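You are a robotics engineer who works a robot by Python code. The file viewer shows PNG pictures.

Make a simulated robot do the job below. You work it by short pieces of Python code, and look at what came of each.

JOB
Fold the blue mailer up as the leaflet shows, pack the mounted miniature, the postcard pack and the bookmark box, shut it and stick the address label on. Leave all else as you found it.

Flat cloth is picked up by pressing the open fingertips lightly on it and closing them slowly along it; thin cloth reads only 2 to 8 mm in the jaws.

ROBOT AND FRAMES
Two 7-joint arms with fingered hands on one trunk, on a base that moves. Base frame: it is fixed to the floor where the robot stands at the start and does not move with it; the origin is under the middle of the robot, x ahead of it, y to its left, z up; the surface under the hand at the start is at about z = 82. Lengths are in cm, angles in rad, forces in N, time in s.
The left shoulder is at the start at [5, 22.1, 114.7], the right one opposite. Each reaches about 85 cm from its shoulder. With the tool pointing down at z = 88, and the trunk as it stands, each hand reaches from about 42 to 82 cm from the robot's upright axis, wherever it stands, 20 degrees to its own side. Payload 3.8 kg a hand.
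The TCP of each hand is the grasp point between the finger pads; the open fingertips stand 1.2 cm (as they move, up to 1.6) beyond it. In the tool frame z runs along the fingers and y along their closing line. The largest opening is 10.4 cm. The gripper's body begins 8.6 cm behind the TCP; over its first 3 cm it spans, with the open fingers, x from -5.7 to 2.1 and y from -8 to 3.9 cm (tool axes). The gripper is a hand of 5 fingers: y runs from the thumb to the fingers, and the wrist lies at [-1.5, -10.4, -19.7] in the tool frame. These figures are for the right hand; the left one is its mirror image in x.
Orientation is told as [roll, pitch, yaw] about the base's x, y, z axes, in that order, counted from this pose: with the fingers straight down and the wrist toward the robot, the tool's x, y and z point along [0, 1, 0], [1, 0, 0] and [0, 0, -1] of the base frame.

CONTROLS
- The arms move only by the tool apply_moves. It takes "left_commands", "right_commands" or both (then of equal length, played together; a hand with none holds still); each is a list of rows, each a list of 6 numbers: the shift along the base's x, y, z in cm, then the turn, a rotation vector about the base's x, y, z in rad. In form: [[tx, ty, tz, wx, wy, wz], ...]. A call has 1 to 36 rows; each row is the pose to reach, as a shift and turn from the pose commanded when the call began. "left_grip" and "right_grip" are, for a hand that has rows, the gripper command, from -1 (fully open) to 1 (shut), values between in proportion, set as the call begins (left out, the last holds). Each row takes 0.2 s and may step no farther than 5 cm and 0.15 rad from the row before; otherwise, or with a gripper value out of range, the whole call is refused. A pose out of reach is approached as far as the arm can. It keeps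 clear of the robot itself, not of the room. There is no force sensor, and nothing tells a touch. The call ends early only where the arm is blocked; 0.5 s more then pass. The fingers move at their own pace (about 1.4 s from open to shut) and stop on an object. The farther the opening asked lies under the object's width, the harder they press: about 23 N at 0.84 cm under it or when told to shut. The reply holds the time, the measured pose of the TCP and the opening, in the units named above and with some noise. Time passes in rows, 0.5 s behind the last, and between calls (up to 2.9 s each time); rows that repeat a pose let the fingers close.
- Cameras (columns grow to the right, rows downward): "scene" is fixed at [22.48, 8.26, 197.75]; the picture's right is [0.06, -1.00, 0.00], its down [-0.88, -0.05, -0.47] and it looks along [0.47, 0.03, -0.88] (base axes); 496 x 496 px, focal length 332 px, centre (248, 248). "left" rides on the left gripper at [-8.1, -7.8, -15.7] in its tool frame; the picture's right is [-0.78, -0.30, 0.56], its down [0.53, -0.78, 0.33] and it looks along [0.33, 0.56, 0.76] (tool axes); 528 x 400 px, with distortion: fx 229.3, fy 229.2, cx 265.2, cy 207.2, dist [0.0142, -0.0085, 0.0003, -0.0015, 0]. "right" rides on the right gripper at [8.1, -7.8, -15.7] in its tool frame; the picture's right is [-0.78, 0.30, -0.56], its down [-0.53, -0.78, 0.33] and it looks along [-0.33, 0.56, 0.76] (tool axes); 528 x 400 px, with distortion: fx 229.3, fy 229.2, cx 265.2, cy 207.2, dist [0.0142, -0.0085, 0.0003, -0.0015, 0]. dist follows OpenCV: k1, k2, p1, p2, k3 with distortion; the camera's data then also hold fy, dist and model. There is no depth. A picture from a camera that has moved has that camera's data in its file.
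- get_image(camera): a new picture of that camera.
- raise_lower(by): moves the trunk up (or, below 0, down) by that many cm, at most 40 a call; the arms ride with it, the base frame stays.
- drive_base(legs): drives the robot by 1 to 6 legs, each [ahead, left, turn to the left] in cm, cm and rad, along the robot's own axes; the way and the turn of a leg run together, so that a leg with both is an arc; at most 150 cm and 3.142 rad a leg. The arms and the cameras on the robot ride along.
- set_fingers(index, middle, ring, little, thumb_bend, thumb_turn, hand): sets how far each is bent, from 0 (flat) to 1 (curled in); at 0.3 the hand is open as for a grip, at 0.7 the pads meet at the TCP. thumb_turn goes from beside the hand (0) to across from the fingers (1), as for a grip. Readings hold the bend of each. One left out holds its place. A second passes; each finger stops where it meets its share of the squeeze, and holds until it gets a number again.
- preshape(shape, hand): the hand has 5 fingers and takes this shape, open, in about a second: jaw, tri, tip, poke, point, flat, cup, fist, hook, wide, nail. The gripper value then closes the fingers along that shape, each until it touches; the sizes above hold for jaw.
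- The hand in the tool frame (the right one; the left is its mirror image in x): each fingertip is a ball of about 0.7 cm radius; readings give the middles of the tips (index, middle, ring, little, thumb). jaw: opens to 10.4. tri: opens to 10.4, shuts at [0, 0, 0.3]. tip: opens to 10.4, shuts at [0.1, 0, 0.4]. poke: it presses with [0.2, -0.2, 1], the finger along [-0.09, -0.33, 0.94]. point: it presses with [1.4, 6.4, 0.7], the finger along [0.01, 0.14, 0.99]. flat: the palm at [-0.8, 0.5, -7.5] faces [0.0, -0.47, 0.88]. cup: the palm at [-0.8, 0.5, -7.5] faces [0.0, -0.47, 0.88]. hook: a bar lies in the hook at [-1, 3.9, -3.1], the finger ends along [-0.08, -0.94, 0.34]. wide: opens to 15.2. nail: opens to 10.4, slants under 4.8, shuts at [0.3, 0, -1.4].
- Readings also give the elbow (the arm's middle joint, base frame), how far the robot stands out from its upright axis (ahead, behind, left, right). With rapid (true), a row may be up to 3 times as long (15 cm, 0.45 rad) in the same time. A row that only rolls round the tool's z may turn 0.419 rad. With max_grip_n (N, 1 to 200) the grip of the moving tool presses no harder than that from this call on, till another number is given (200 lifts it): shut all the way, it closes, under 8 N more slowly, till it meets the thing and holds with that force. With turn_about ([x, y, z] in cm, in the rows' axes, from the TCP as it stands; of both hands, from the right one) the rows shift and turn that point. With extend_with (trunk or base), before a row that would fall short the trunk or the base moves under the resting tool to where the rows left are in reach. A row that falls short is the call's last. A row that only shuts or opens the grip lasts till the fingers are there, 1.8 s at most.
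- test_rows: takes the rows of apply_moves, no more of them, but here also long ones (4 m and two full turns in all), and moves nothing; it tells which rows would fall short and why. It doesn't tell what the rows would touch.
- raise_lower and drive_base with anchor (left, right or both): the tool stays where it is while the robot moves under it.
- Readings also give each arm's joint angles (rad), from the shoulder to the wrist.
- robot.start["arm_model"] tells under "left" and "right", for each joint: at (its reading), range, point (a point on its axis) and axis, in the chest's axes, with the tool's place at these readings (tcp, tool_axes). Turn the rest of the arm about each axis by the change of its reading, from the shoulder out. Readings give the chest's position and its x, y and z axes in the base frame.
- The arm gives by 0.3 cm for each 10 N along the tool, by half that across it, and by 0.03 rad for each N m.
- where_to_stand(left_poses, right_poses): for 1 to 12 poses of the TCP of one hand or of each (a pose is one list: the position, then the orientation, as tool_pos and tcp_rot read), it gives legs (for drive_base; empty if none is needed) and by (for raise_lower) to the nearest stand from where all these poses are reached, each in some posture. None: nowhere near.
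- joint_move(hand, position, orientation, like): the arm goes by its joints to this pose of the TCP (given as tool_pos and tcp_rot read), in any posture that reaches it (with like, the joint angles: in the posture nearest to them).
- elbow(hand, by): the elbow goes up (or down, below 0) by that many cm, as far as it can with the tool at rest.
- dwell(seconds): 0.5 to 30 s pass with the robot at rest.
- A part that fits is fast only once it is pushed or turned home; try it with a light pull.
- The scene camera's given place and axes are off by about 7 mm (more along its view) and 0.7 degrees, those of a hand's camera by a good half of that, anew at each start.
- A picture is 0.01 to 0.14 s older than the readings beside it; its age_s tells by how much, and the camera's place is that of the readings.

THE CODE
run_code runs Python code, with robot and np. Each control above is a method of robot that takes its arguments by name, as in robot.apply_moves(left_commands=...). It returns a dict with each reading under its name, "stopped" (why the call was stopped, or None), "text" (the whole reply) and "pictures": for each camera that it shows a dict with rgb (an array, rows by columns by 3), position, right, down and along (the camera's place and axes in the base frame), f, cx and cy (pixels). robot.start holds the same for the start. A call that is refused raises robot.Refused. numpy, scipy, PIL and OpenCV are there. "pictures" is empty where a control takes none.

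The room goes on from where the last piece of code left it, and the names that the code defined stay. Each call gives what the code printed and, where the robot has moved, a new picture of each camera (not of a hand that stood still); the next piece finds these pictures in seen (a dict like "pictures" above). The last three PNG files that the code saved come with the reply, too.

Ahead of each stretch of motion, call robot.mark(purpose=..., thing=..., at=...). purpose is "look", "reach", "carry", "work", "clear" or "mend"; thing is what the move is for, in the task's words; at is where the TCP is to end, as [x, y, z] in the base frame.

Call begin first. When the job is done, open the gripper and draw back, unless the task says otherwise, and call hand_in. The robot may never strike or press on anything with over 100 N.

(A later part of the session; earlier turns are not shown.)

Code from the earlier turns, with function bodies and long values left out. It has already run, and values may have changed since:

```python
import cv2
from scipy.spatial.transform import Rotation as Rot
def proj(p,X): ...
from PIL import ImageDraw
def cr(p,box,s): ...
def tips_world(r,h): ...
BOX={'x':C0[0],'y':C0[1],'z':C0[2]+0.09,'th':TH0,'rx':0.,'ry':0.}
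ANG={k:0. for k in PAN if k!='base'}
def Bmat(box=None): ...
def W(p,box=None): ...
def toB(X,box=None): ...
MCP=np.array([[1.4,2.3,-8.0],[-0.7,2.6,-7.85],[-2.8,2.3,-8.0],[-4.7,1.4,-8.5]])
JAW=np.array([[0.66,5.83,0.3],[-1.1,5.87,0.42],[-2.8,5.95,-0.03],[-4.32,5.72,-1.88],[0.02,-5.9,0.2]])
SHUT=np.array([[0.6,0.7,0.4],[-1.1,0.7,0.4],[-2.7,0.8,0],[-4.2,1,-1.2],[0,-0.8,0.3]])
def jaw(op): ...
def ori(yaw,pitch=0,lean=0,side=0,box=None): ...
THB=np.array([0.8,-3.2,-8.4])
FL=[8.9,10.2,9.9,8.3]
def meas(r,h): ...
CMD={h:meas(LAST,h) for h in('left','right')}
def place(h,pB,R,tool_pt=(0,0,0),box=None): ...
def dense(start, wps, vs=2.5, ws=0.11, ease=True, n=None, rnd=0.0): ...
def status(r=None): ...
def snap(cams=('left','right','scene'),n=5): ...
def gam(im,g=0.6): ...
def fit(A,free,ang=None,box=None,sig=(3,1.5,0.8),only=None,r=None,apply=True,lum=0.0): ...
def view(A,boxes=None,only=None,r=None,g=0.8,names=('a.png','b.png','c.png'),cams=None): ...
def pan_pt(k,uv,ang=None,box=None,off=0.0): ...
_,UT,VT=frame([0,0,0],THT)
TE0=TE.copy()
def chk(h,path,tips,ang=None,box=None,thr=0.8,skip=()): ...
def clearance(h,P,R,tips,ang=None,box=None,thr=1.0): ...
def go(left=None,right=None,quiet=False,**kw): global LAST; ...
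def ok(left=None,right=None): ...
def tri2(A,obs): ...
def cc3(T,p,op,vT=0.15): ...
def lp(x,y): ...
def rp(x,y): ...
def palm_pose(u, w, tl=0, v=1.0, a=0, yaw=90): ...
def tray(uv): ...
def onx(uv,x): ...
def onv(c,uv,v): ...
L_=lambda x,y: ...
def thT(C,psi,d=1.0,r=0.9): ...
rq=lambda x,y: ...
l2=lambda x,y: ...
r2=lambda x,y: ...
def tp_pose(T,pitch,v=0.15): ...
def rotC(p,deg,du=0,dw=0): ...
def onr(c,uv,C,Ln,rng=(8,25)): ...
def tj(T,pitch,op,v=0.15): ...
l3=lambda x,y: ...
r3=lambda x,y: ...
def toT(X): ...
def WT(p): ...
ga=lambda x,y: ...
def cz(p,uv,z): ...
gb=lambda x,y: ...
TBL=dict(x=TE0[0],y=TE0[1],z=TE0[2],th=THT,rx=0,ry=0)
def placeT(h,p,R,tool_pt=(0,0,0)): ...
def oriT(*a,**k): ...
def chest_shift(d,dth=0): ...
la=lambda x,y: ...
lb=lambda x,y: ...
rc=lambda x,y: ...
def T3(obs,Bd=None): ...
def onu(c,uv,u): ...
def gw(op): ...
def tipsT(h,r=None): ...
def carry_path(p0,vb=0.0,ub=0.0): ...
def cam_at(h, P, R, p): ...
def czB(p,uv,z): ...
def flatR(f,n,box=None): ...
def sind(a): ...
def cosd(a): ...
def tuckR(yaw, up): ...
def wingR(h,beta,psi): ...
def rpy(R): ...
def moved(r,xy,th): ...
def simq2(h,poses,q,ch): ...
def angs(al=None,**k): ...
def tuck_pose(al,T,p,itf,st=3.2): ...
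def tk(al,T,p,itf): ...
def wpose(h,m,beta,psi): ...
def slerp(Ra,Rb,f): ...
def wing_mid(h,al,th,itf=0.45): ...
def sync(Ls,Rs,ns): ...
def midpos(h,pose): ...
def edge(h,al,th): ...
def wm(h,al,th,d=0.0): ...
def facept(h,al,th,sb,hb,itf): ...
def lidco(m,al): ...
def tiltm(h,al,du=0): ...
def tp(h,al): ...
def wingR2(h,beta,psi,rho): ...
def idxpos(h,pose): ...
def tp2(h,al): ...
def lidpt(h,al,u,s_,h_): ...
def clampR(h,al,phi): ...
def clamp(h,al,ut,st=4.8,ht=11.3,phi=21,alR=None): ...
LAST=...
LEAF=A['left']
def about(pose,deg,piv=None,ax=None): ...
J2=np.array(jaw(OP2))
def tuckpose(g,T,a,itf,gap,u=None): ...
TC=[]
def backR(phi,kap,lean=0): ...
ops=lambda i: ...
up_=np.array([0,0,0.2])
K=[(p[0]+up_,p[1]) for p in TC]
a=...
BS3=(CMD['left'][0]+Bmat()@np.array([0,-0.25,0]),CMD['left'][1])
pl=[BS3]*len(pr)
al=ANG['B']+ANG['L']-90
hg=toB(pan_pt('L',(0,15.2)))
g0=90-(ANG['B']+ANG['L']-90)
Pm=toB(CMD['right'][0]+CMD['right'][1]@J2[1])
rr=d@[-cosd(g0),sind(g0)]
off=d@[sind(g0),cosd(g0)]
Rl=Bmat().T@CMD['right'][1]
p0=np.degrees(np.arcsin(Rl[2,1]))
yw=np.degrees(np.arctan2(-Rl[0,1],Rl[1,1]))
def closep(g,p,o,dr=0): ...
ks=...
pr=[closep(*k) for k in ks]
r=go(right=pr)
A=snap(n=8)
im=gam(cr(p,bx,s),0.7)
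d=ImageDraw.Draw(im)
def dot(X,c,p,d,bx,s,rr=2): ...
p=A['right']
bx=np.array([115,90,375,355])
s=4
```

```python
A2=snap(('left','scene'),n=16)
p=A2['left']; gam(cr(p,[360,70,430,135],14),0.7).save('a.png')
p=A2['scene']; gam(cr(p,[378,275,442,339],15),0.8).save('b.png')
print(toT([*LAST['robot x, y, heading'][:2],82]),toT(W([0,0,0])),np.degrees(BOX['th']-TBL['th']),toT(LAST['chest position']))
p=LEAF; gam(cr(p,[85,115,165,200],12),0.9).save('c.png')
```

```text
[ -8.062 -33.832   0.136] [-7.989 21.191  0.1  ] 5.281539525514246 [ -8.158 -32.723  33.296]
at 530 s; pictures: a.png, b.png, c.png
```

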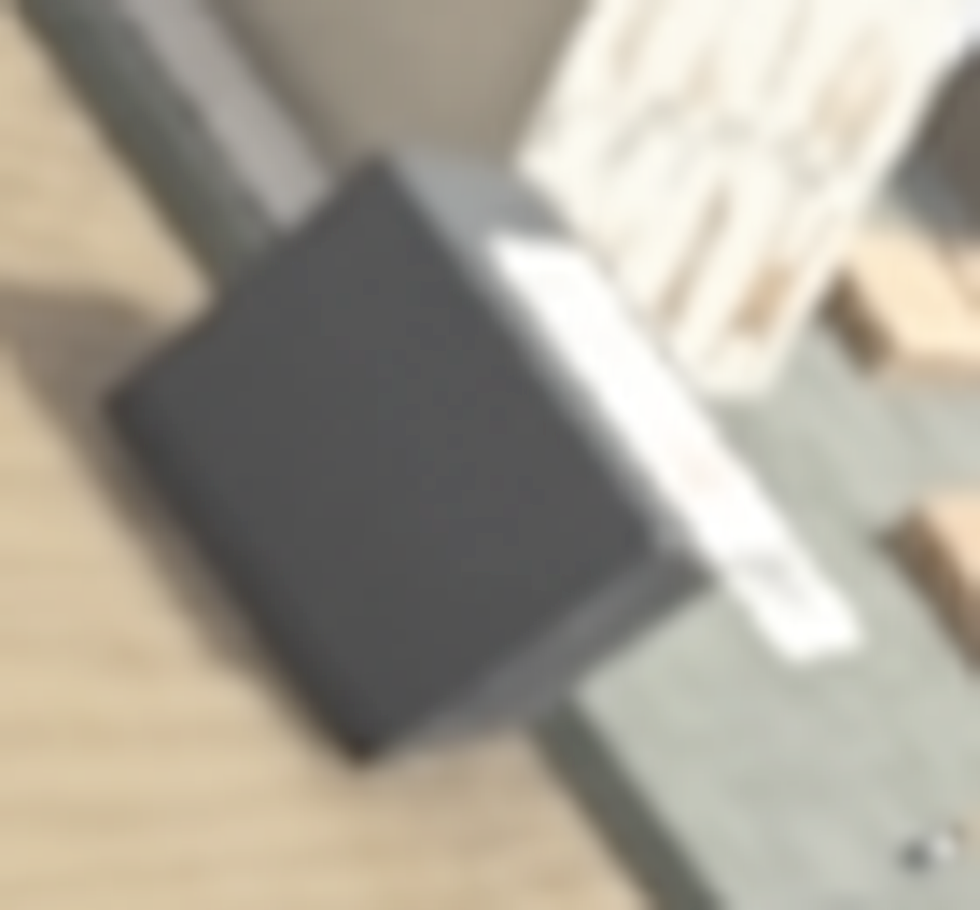

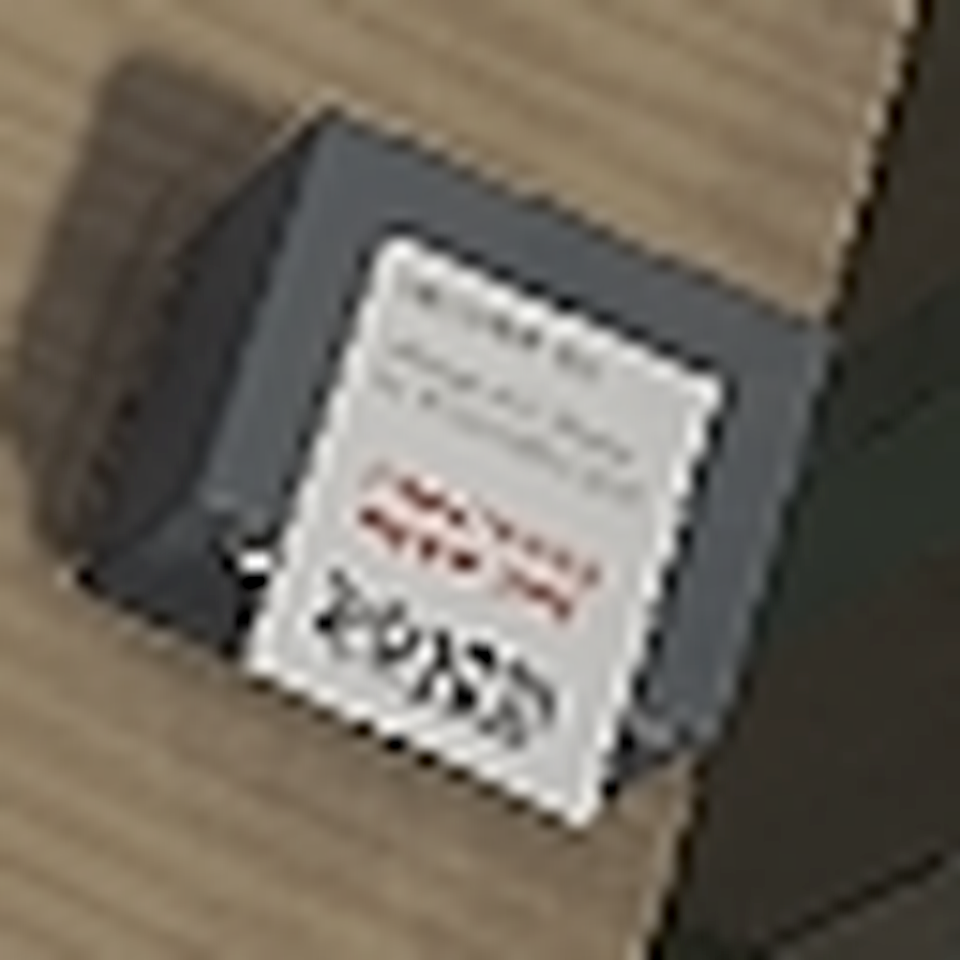

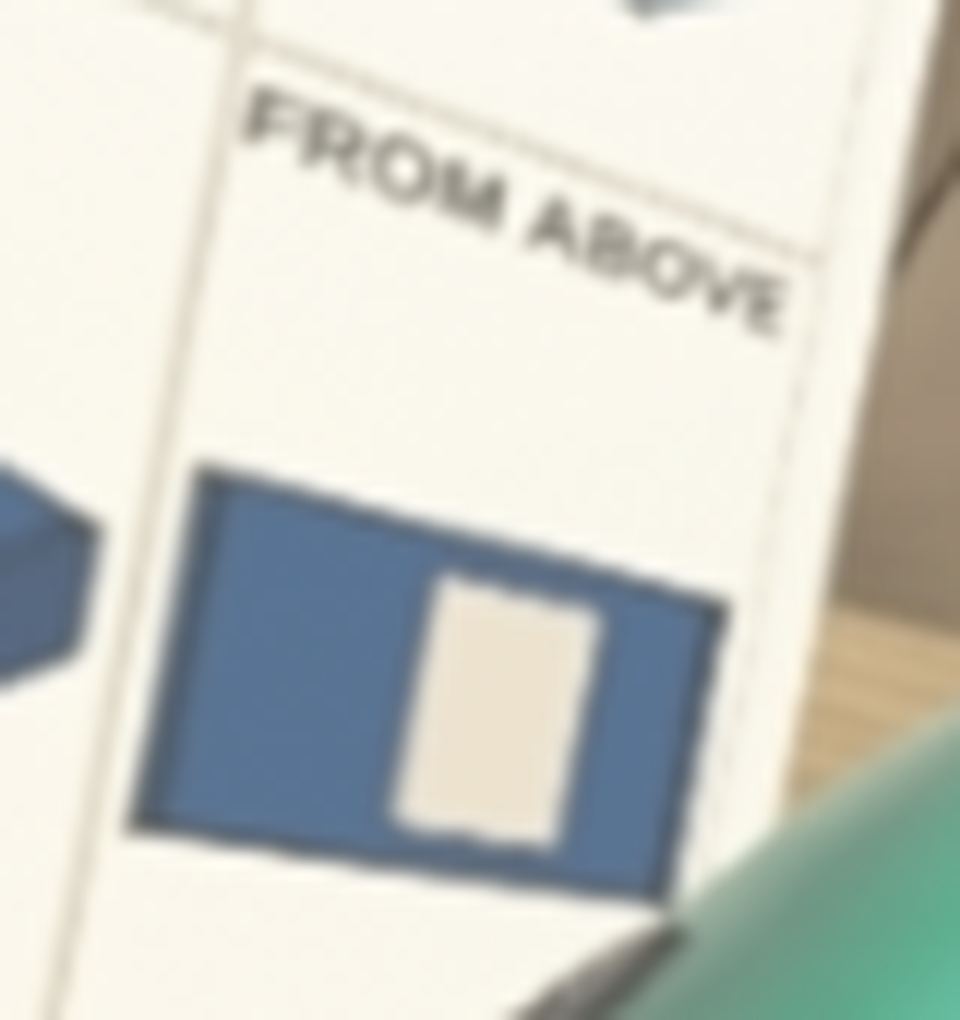

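```python
import inspect
print(BOX,ANG,TE0,UT,VT,TBL)
status()
A3=snap(['scene','left','right'],3)
cr(A3['scene'],(0,0,496,496),2).save('s.png'); cr(A3['left'],(0,0,528,400),2).save('l.png'); cr(A3['right'],(0,0,528,400),2).save('r.png')
```

```text
{'x': np.float64(71.72810495864468), 'y': np.float64(24.13382000693956), 'z': np.float64(81.96361946498386), 'th': np.float64(-0.33368008319217374), 'rx': 0, 'ry': 0} {'F': np.float64(90.69655773293223), 'B': np.float64(90.11749618076293), 'L': np.float64(89.88250381923707), 'T': 90, 'EFr': 90, 'EBr': 90, 'Wr': 89, 'Or': 89.5, 'Gr': 90, 'Ir': 90, 'EFl': 90, 'EBl': 90, 'Wl': 89, 'Ol': 89.5, 'Gl': 88, 'Il': 92} [49.13  25.612 81.864] [-0.413 -0.911  0.   ] [ 0.911 -0.413  0.   ] {'x': np.float64(49.12962154823648), 'y': np.float64(25.612400232212934), 'z': np.float64(81.86361946498387), 'th': np.float64(-0.4258603374866164), 'rx': 0, 'ry': 0}
left tcpB [-11.2    4.7    6.86] err [ 0.01  0.   -0.19] [0.001 0.001 0.004] w 10.2 jaw q [0.997, 0.471, -0.585, 0.956, 1.785, -1.344, 0.113] elb [-37. -25.  17.]
   tipsB [[-8.1, 8.54, 6.03], [-8.44, 9.37, 4.33], [-9.48, 9.65, 2.91], [-11.63, 10.56, 2.44], [-14.05, -0.32, 8.26]]
   tips [[-0.61, 4.95, 0.43], [1.07, 5.87, 0.4], [2.82, 5.92, 0.06], [4.27, 5.7, -1.81], [-0.05, -5.94, 0.19]] [0.35, 0.3, 0.3, 0.3, 0.3, 0.97]
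right tcpB [-2.88 -4.    9.27] err [-0.14  0.1   0.51] [ 0.01   0.002 -0.001] w 5.53 jaw q [1.339, 0.363, -1.232, 1.747, 0.777, -1.644, 1.194] elb [ 27. -25.  23.]
   tipsB [[-3.36, -0.74, 8.39], [-1.52, -0.67, 8.42], [0.13, -0.68, 8.65], [1.67, -0.34, 9.87], [-3.1, -7.56, 9.52]]
   tips [[0.69, 3.32, 0.4], [-1.14, 3.5, 0.33], [-2.79, 3.57, 0.09], [-4.3, 3.83, -1.19], [-0.02, -3.56, 0.27]] [0.5, 0.48, 0.48, 0.48, 0.49, 1.0]
t 530.3 stopped None chest [22.7, 46.56, 115.16]
at 530 s; pictures: s.png, l.png, r.png
```

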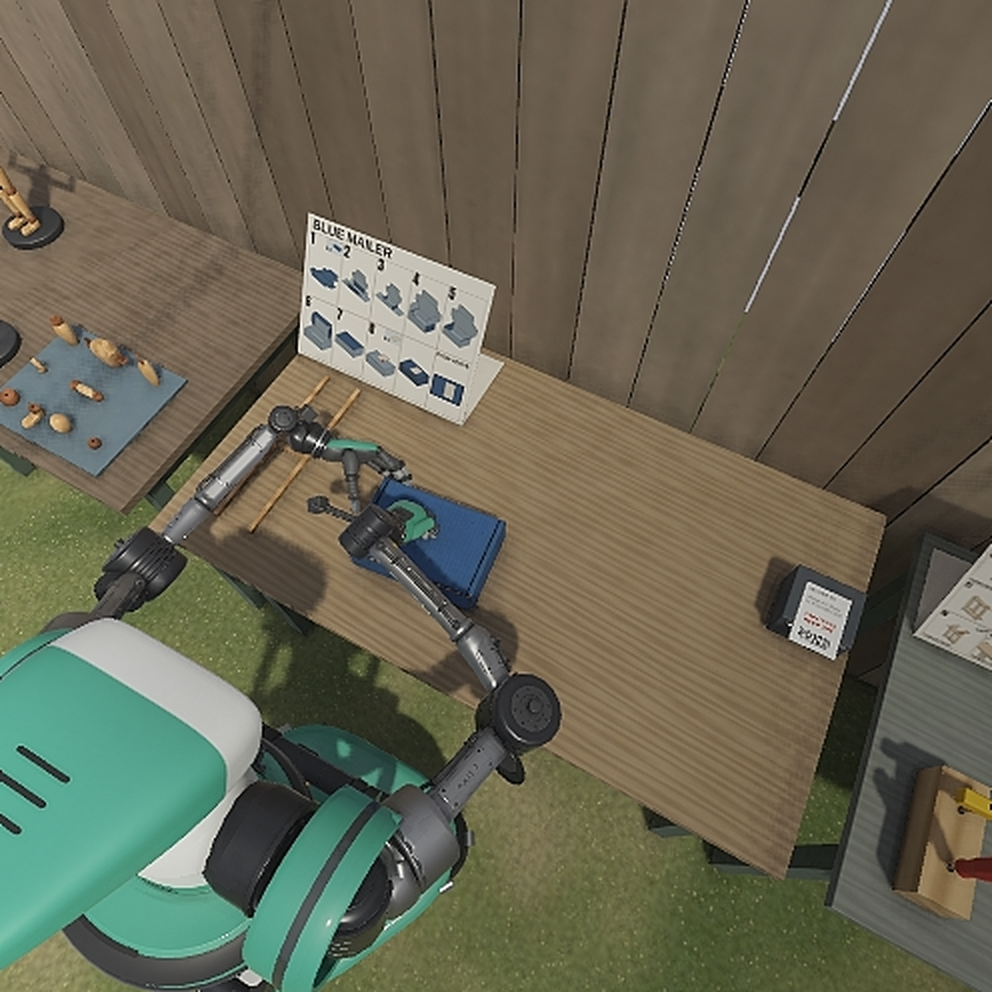

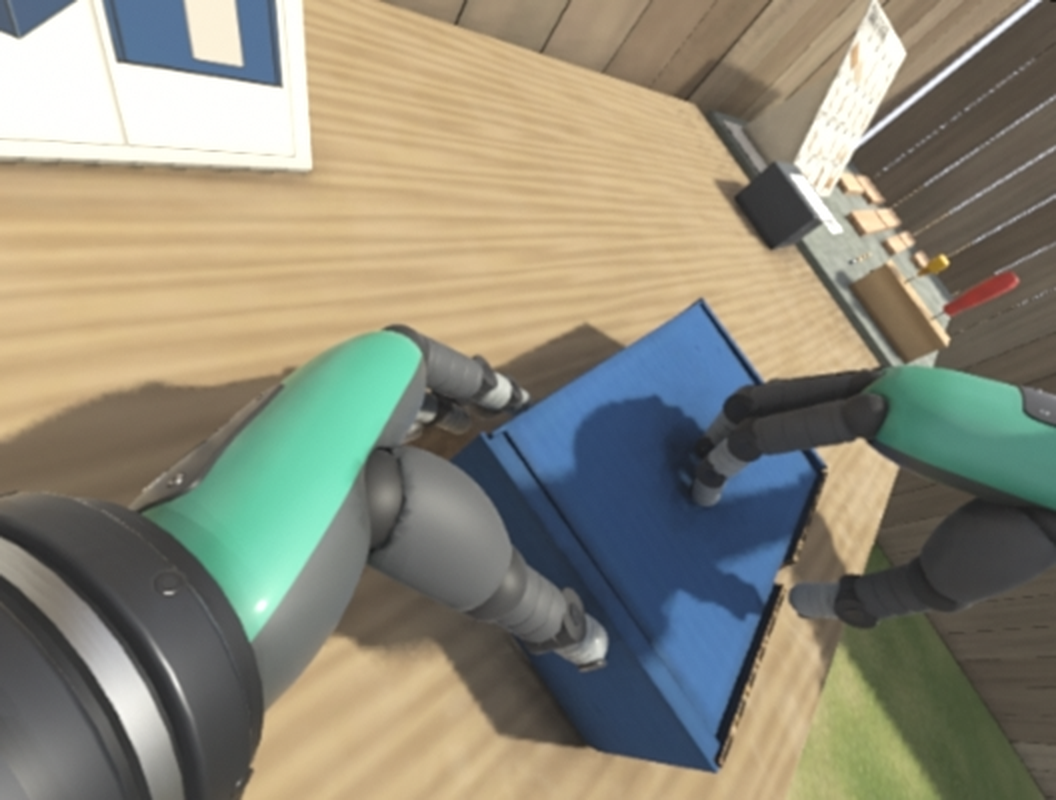

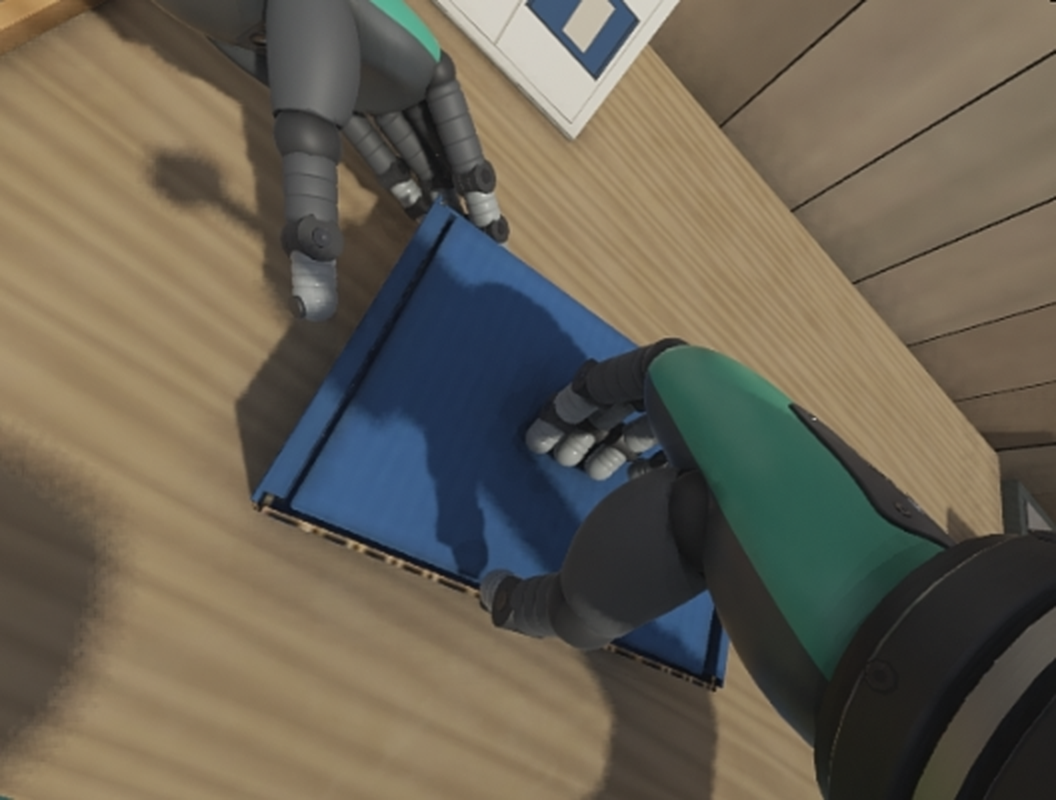

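```python
L_=lambda x,y:np.array([x/14+360-.5,y/14+70-.5]); S_=lambda x,y:np.array([x/15+378-.5,y/15+275-.5])
for nm,l,s in [('FL',(488,238),(385,235)),('FR',(575,245),(725,385)),('NL',(790,662),(242,665)),('NR',(865,645),(585,832)),('dtb',(385,152),(335,110)),('dtf',(670,535),(200,505)),('dbf',(362,768),(70,575))]:
    X,e=tri2(A2,{'left':L_(*l),'scene':S_(*s)}); print(nm,toT(X).round(2),e)
src=np.float32([(195,462),(732,603),(668,908),(127,830)])
dst=np.float32([(-12.3,7.85),(12.3,7.85),(12.3,-7.85),(-12.3,-7.85)])
H_=cv2.getPerspectiveTransform(src,dst)
print(cv2.perspectiveTransform(np.float32([[(440,572),(603,612),(556,850),(392,828)]]),H_).round(2))
print(type(LEAF), LEAF.keys() if isinstance(LEAF,dict) else '')
p=LEAF if 'rgb' in LEAF else LEAF[list(LEAF)[0]]
cr(p,(0,0,528,400),2).save('a.png')
cr(p,(85,115,165,200),12).save('b.png')
cr(A3['scene'],(370,270,450,340),14).save('c.png')
```

```text
FL [54.9  44.3   7.83] [0.13, 0.13]
FR [62.74 44.44  7.75] [0.07, 0.07]
NL [54.84 32.84  7.79] [0.17, 0.17]
NR [62.48 32.74  7.8 ] [0.12, 0.12]
dtb [53.09 46.91  7.58] [0.18, 0.18]
dtf [53.02 36.25  7.63] [0.0, 0.0]
dbf [52.45 36.3   0.68] [0.23, 0.23]
[[[-1.81  5.86]
  [ 5.94  5.87]
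  [ 6.02 -5.82]
  [-1.71 -6.01]]]
<class 'dict'> dict_keys(['position', 'right', 'down', 'along', 'f', 'cx', 'cy', 'fy', 'dist', 'model', 'age_s', 'rgb'])
at 530 s; pictures: a.png, b.png, c.png
```

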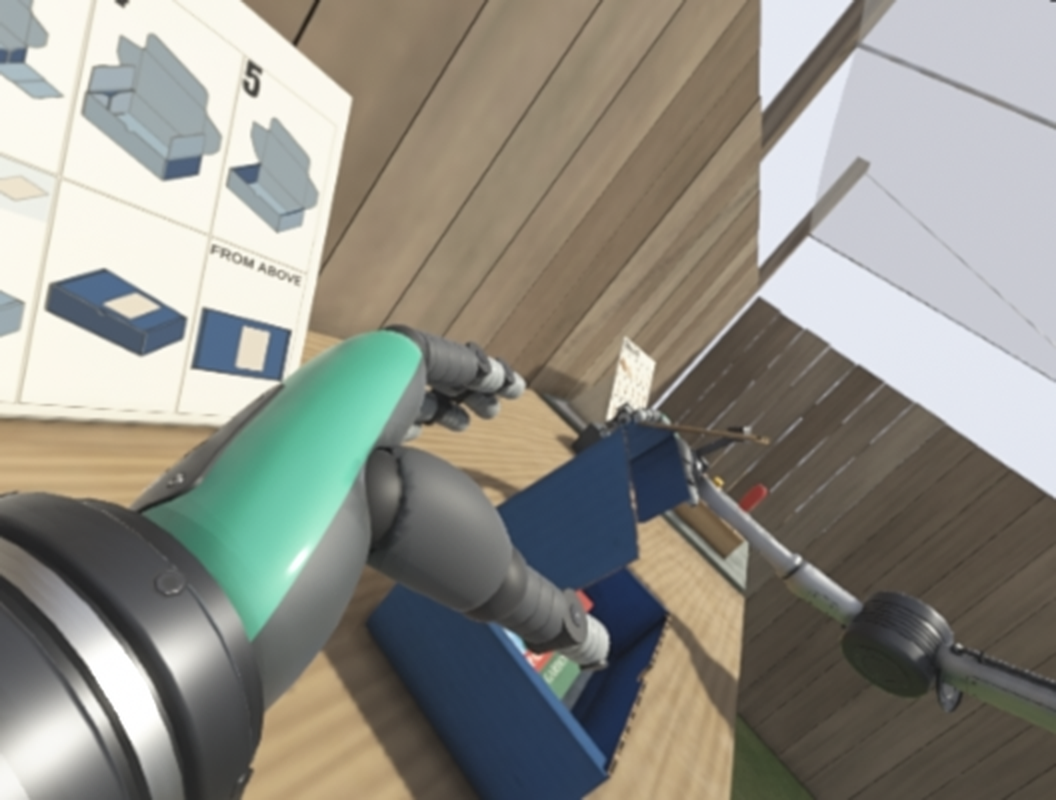

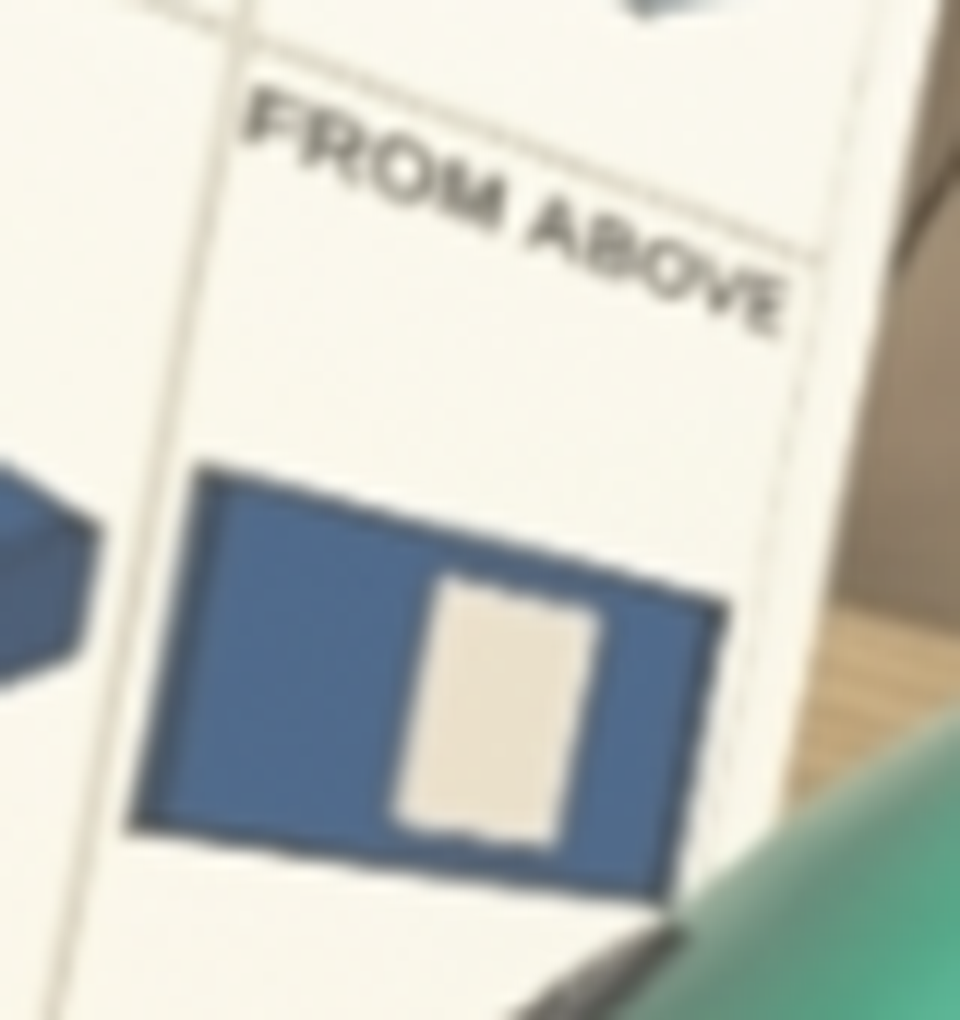

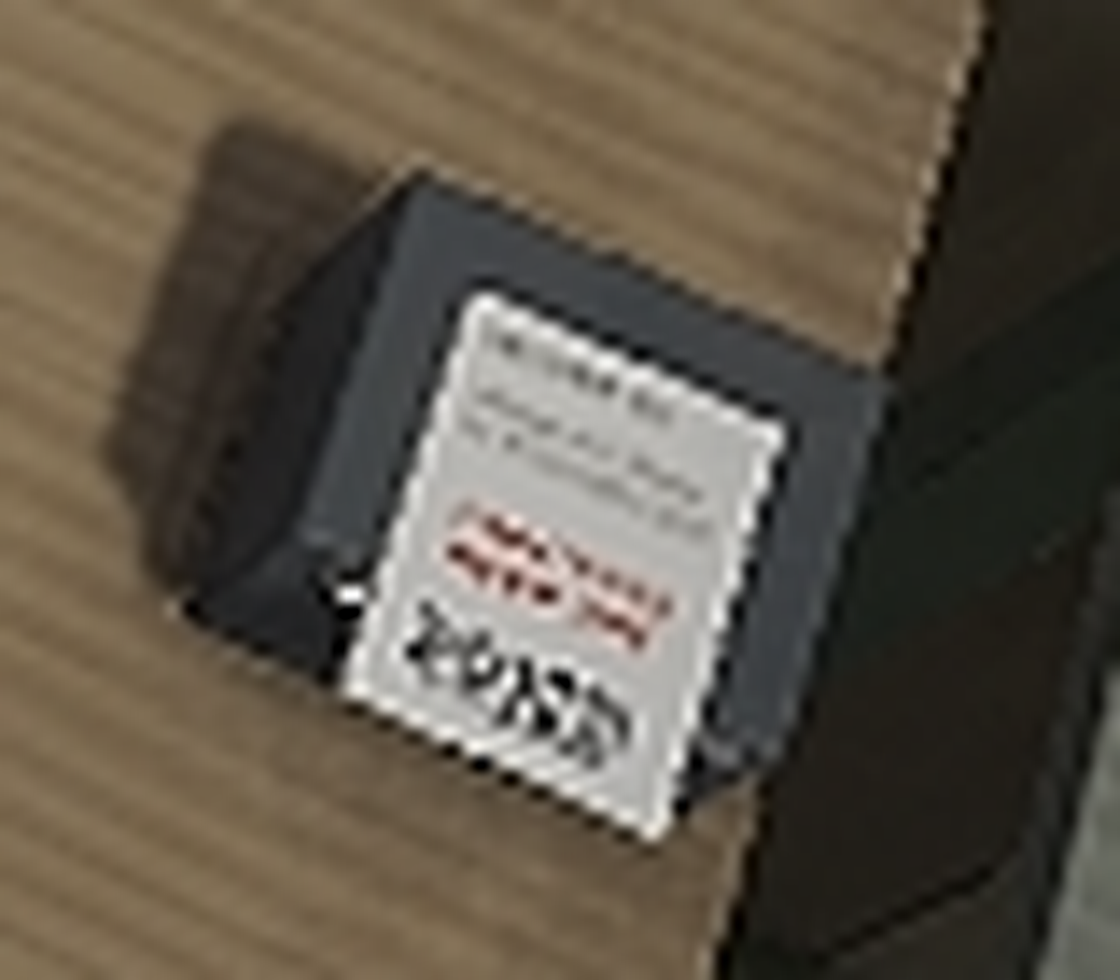

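```python
print(MCP,FL,THB,SHUT,JAW)
am=robot.start['arm_model']['right']; print(am.keys() if isinstance(am,dict) else type(am))
print(am)
print(LAST['robot x, y, heading'], toT(np.r_[LAST['robot x, y, heading'][:2],0]), toT(LAST['chest position']))
print(LAST['text'])
```

```text
[[ 1.4   2.3  -8.  ]
 [-0.7   2.6  -7.85]
 [-2.8   2.3  -8.  ]
 [-4.7   1.4  -8.5 ]] [8.9, 10.2, 9.9, 8.3] [ 0.8 -3.2 -8.4] [[ 0.6  0.7  0.4]
 [-1.1  0.7  0.4]
 [-2.7  0.8  0. ]
 [-4.2  1.  -1.2]
 [ 0.  -0.8  0.3]] [[ 0.66  5.83  0.3 ]
 [-1.1   5.87  0.42]
 [-2.8   5.95 -0.03]
 [-4.32  5.72 -1.88]
 [ 0.02 -5.9   0.2 ]]
dict_keys(['at', 'range', 'point', 'axis', 'slides', 'tcp', 'tool_axes'])
{'at': [1.66365, 0.62605, -1.09746, 1.89438, -2.08776, 1.75231, -2.05582], 'range': [[-1.15192, 2.96706], [-0.40143, 2.56563], [-2.56563, 2.56563], [0.03491, 2.51327], [-2.86234, 2.86234], [-2.00713, 2.00713], [-3.00197, 3.00197]], 'point': [[3.97, -15.22, 0.02], [3.97, -22.12, 0.02], [11.04, -27.25, 0.68], [28.94, -37.1, 3.71], [33.7, -28.93, 9.14], [38.07, -9.52, 19.23], [41.96, -9.52, 15.35]], 'axis': [[0.0, -1.0, -0.0001], [0.093, 0.0001, -0.9957], [0.8068, -0.586, 0.0753], [-0.3487, -0.3695, 0.8613], [0.1956, 0.8701, 0.4524], [-0.6244, 0.4662, -0.6266], [0.7084, 0.0002, -0.7058]], 'slides': [False, False, False, False, False, False, False], 'tcp': [51.19, -8.02, 1.17], 'tool_axes': [[-0.0002, 1.0, 0.0001], [0.99, 0.0002, 0.141], [0.141, 0.0002, -0.99]]}
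[21.65, 46.93, -0.412] [ -8.062 -33.832 -81.864] [ -8.158 -32.723  33.296]
time_s: 530.3
left_tool_pos: [79.84, 33.18, 88.82]
left_tcp_rot: [-1.142, 0.244, -0.883]
left_grip_width: 10.2
left_shape: jaw
left_bend: [0.35, 0.3, 0.3, 0.3, 0.3, 0.97]
left_fingertips: [[-0.61, 4.95, 0.43], [1.07, 5.87, 0.4], [2.82, 5.92, 0.06], [4.27, 5.7, -1.81], [-0.05, -5.94, 0.19]]
left_joint angles: [0.997, 0.471, -0.585, 0.956, 1.785, -1.344, 0.113]
left_elbow: [59.83, 67.14, 98.77]
right_tool_pos: [68.89, 28.17, 91.23]
right_tcp_rot: [0.003, 0.147, -0.4]
right_grip_width: 5.53
right_shape: jaw
right_bend: [0.5, 0.48, 0.48, 0.48, 0.49, 1.0]
right_fingertips: [[0.69, 3.32, 0.4], [-1.14, 3.5, 0.33], [-2.79, 3.57, 0.09], [-4.3, 3.83, -1.19], [-0.02, -3.56, 0.27]]
right_joint angles: [1.339, 0.363, -1.232, 1.747, 0.777, -1.644, 1.194]
right_elbow: [38.78, 6.88, 105.21]
right joints allow a turn about the tool's z of: [1.92, -2.618]
trunk travel left (down, up): [-22.4, 23.3]
robot x, y, heading: [21.65, 46.93, -0.412]
stands out: [67.4, 38.2, 40.9, 36.6]
chest position: [22.7, 46.56, 115.16]
chest axes: [[0.9061, -0.3988, -0.1413], [0.4029, 0.9152, 0.0001], [0.1293, -0.057, 0.99]]
at 530 s; pictures: none, as the robot has not moved
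```

```python
q0=np.array(LAST['right_joint angles']); hd=TBL['th']
def lin(a,b,n=12): return dense(a,[b],n=n,ease=False)
for ru in (0,5,10,15,20,25):
  for pit in (62,):
    xy=WT([ru,-33.8,0])[:2]; ch,T,Q=moved(LAST,xy,hd)
    st=(T(W([-2.9,-4,18])),Q@CMD['right'][1])
    pre=(WT([58.7,26,9]),oriT(0,pit)); pick=(WT([58.7,33.8,7.6]),oriT(0,pit))
    up=(WT([56,28,15]),oriT(0,pit)); pl=(W([2.1,-5,12.5]),ori(0,pit)); pl2=(W([2.1,-5,9.2]),ori(0,pit))
    q=q0; a=st; out=[]
    for b in (pre,pick,up,pl,pl2):
        q,e=simq2('right',lin(a,b),q,ch); a=b; out.append((q.tolist(),e))
    print(ru,pit,'pick',out[1],'\n     place',out[4],out[3][1])
```

```text
0 62 pick ([0.88, 1.18, -1.13, 1.14, -1.57, -0.55, 2.98], np.float64(6.11)) 
     place ([0.44, 0.29, -1.12, 1.91, -1.24, -1.07, 1.43], np.float64(0.0)) 0.86
5 62 pick ([0.9, 1.17, -1.18, 1.19, -1.57, -0.59, 2.98], np.float64(3.71)) 
     place ([0.54, 0.16, -1.22, 1.77, -1.23, -1.16, 1.44], np.float64(0.0)) 0.0
10 62 pick ([0.92, 1.15, -1.23, 1.23, -1.57, -0.62, 2.98], np.float64(1.38)) 
     place ([0.82, 0.05, -1.48, 1.61, -1.04, -1.39, 1.55], np.float64(0.0)) 0.0
15 62 pick ([0.91, 1.13, -1.22, 1.31, -1.51, -0.63, 2.88], np.float64(0.0)) 
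     place ([0.86, -0.12, -1.52, 1.42, -1.02, -1.41, 1.59], np.float64(0.0)) 0.0
20 62 pick ([0.9, 1.1, -1.21, 1.43, -1.34, -0.66, 2.65], np.float64(0.0)) 
     place ([0.88, -0.31, -1.53, 1.18, -1.01, -1.4, 1.64], np.float64(0.0)) 0.0
25 62 pick ([0.91, 1.05, -1.24, 1.51, -1.2, -0.72, 2.46], np.float64(0.0)) 
     place ([0.93, -0.38, -1.57, 1.08, -0.95, -1.37, 1.68], np.float64(2.53)) 2.22
at 530 s; pictures: none, as the robot has not moved
```

```python
Pl,Rl=CMD['left']; Pr,Rr_=CMD['right']; Bm=Bmat()
l1=(Pl+Bm@[-0.8,1.7,0.6],Rl); l2=(Pl+Bm@[-5,1.7,9],slerp(Rl,ori(-50,15),0.3) if False else Rl)
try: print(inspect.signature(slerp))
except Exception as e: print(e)
Rl2=Rot.from_rotvec(0.35*Rot.from_matrix(ori(-50,15)@Rl.T).as_rotvec()).as_matrix()@Rl
l2=(Pl+Bm@[-6,1.7,9],Rl2)
r2=(Pr+Bm@[3,0,9],ori(-1,5))
pl=dense(CMD['left'],[l1],n=2,ease=False)+dense(l1,[l2],n=7)
pr=[CMD['right']]*2+dense(CMD['right'],[(Pr+Bm@[0,0,2],Rr_,1.2),r2],n=7)
print(chk('left',pl,jaw(10.4),thr=0.5),chk('right',pr[3:],jaw(5.75),thr=0.5))
if ok(pl,pr):
    robot.mark(purpose='clear',thing='shut blue mailer',at=r2[0].tolist())
    go(pl,pr)
A=snap(n=3); fit(A,['pose'],r=LAST); view(A,r=LAST)
```

```text
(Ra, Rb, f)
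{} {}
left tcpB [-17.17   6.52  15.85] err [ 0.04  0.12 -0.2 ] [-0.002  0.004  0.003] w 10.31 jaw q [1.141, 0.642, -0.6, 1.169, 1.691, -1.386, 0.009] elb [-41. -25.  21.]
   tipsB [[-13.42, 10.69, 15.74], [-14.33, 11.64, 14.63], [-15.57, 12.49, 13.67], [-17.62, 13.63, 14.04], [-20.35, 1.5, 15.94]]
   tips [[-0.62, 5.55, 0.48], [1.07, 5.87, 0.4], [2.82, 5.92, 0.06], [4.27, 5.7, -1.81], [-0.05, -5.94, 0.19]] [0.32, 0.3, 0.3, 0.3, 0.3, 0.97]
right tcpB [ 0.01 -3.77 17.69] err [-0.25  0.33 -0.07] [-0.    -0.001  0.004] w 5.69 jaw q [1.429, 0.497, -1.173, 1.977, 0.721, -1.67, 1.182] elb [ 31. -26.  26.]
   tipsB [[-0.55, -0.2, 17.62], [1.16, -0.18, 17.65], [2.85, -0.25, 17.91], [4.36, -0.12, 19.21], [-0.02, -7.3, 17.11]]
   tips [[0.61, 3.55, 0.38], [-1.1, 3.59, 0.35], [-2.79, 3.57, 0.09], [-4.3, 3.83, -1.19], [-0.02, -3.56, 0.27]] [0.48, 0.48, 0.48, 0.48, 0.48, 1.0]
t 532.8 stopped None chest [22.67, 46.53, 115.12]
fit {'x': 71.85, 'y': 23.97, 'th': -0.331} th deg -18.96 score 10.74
at 533 s; pictures: scene, right, left, a.png, b.png, c.png
```

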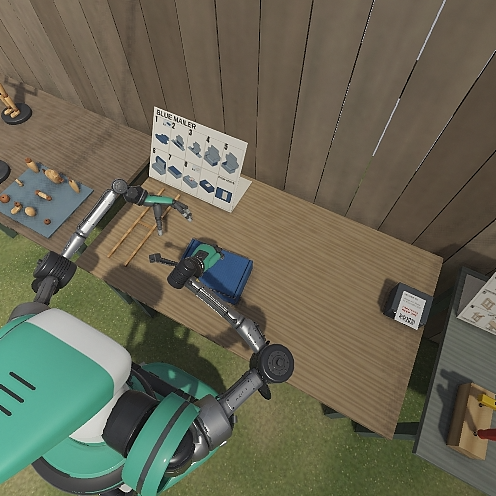

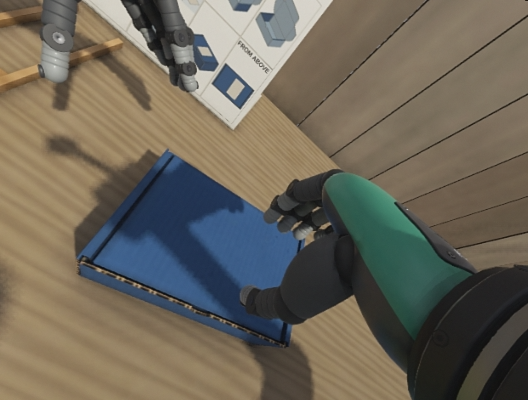

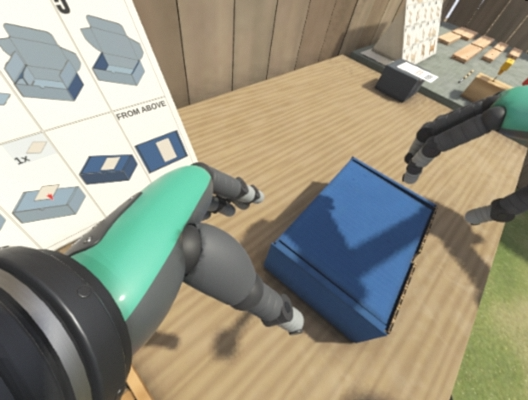

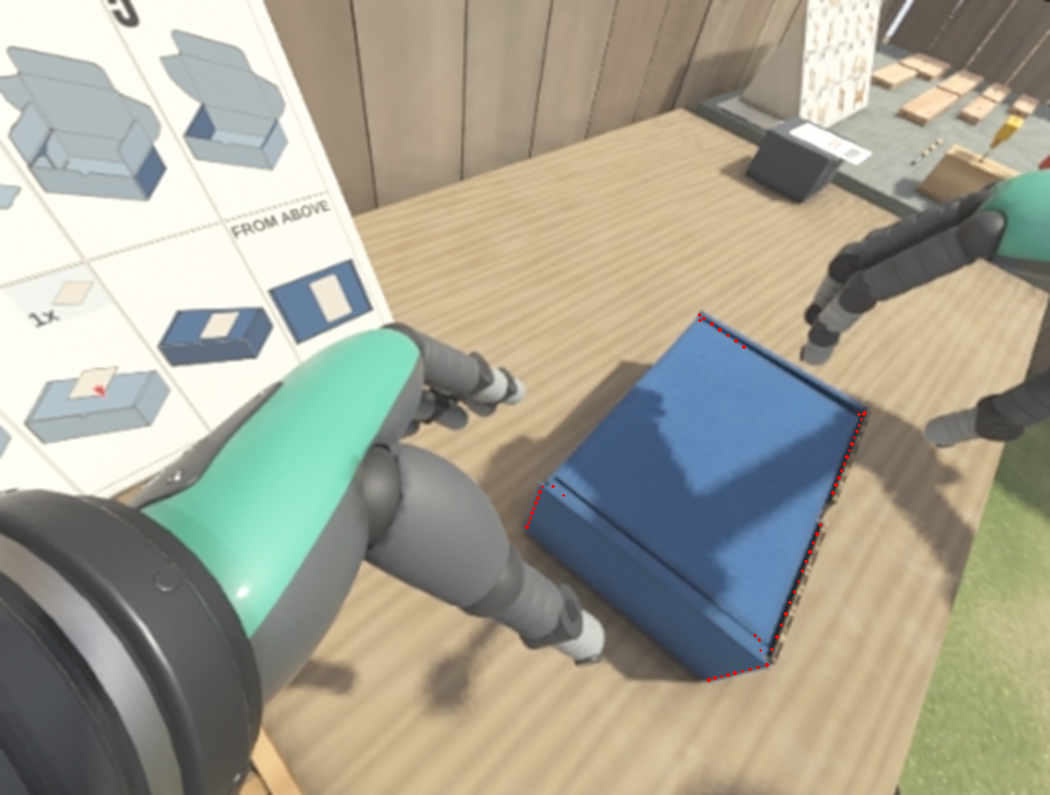

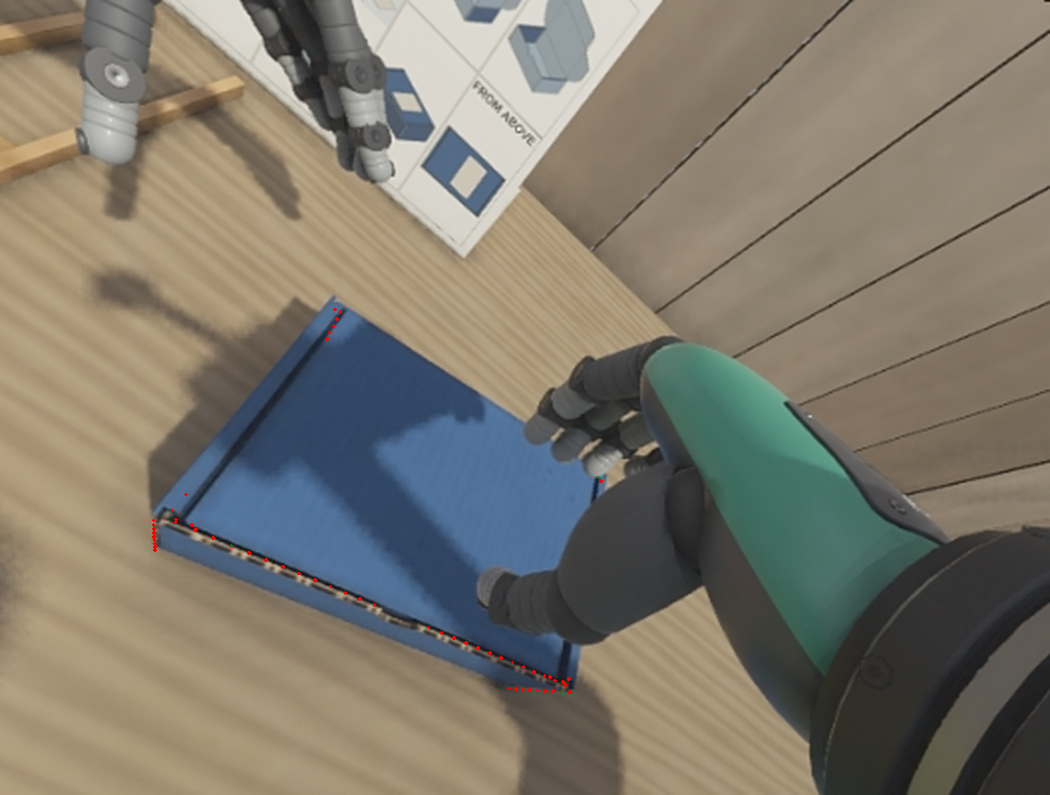

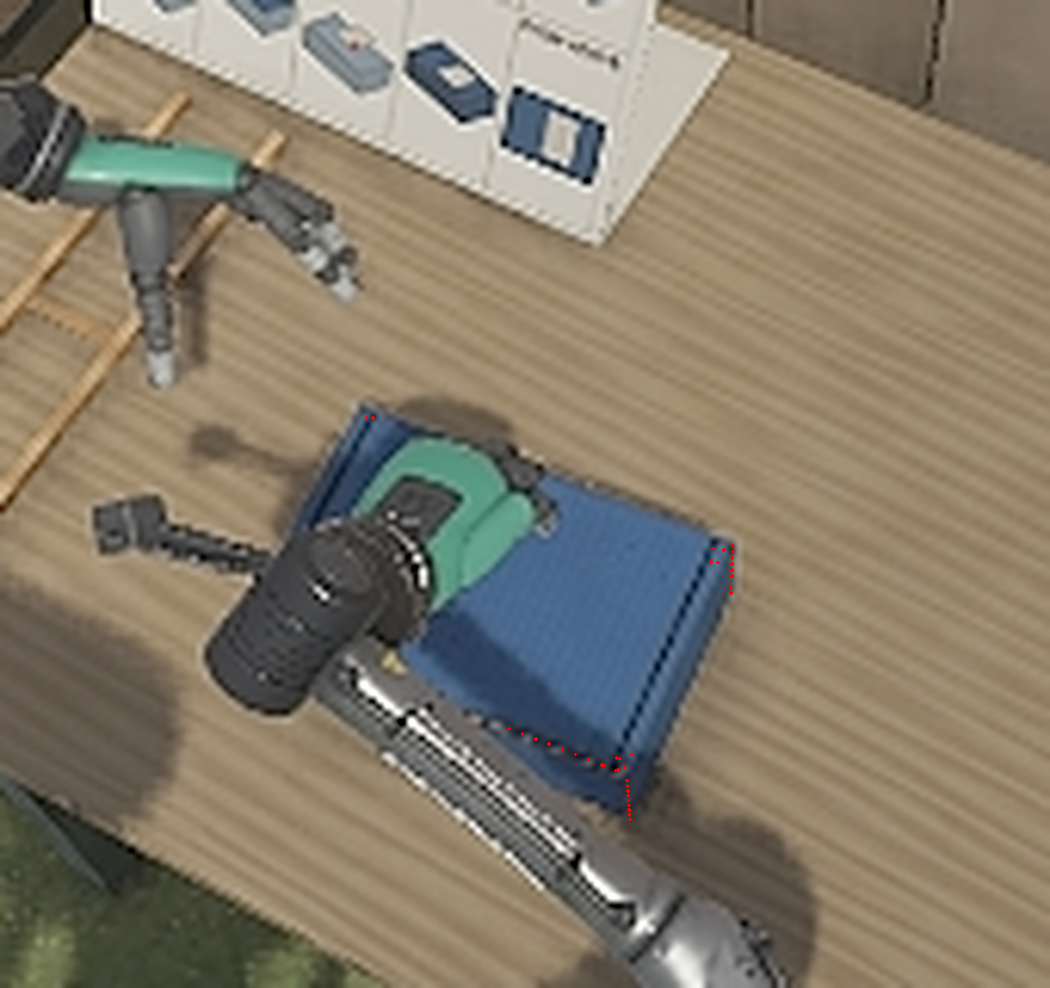

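```python
A4=snap(['left','right'],8)
cr(A4['left'],(0,90,200,235),6).save('a.png')
gam(cr(A4['left'],(255,145,445,350),5.5),0.8).save('b.png')
gam(cr(A4['right'],(65,135,315,360),4.6),0.8).save('c.png')
```

```text
at 533 s; pictures: a.png, b.png, c.png
```

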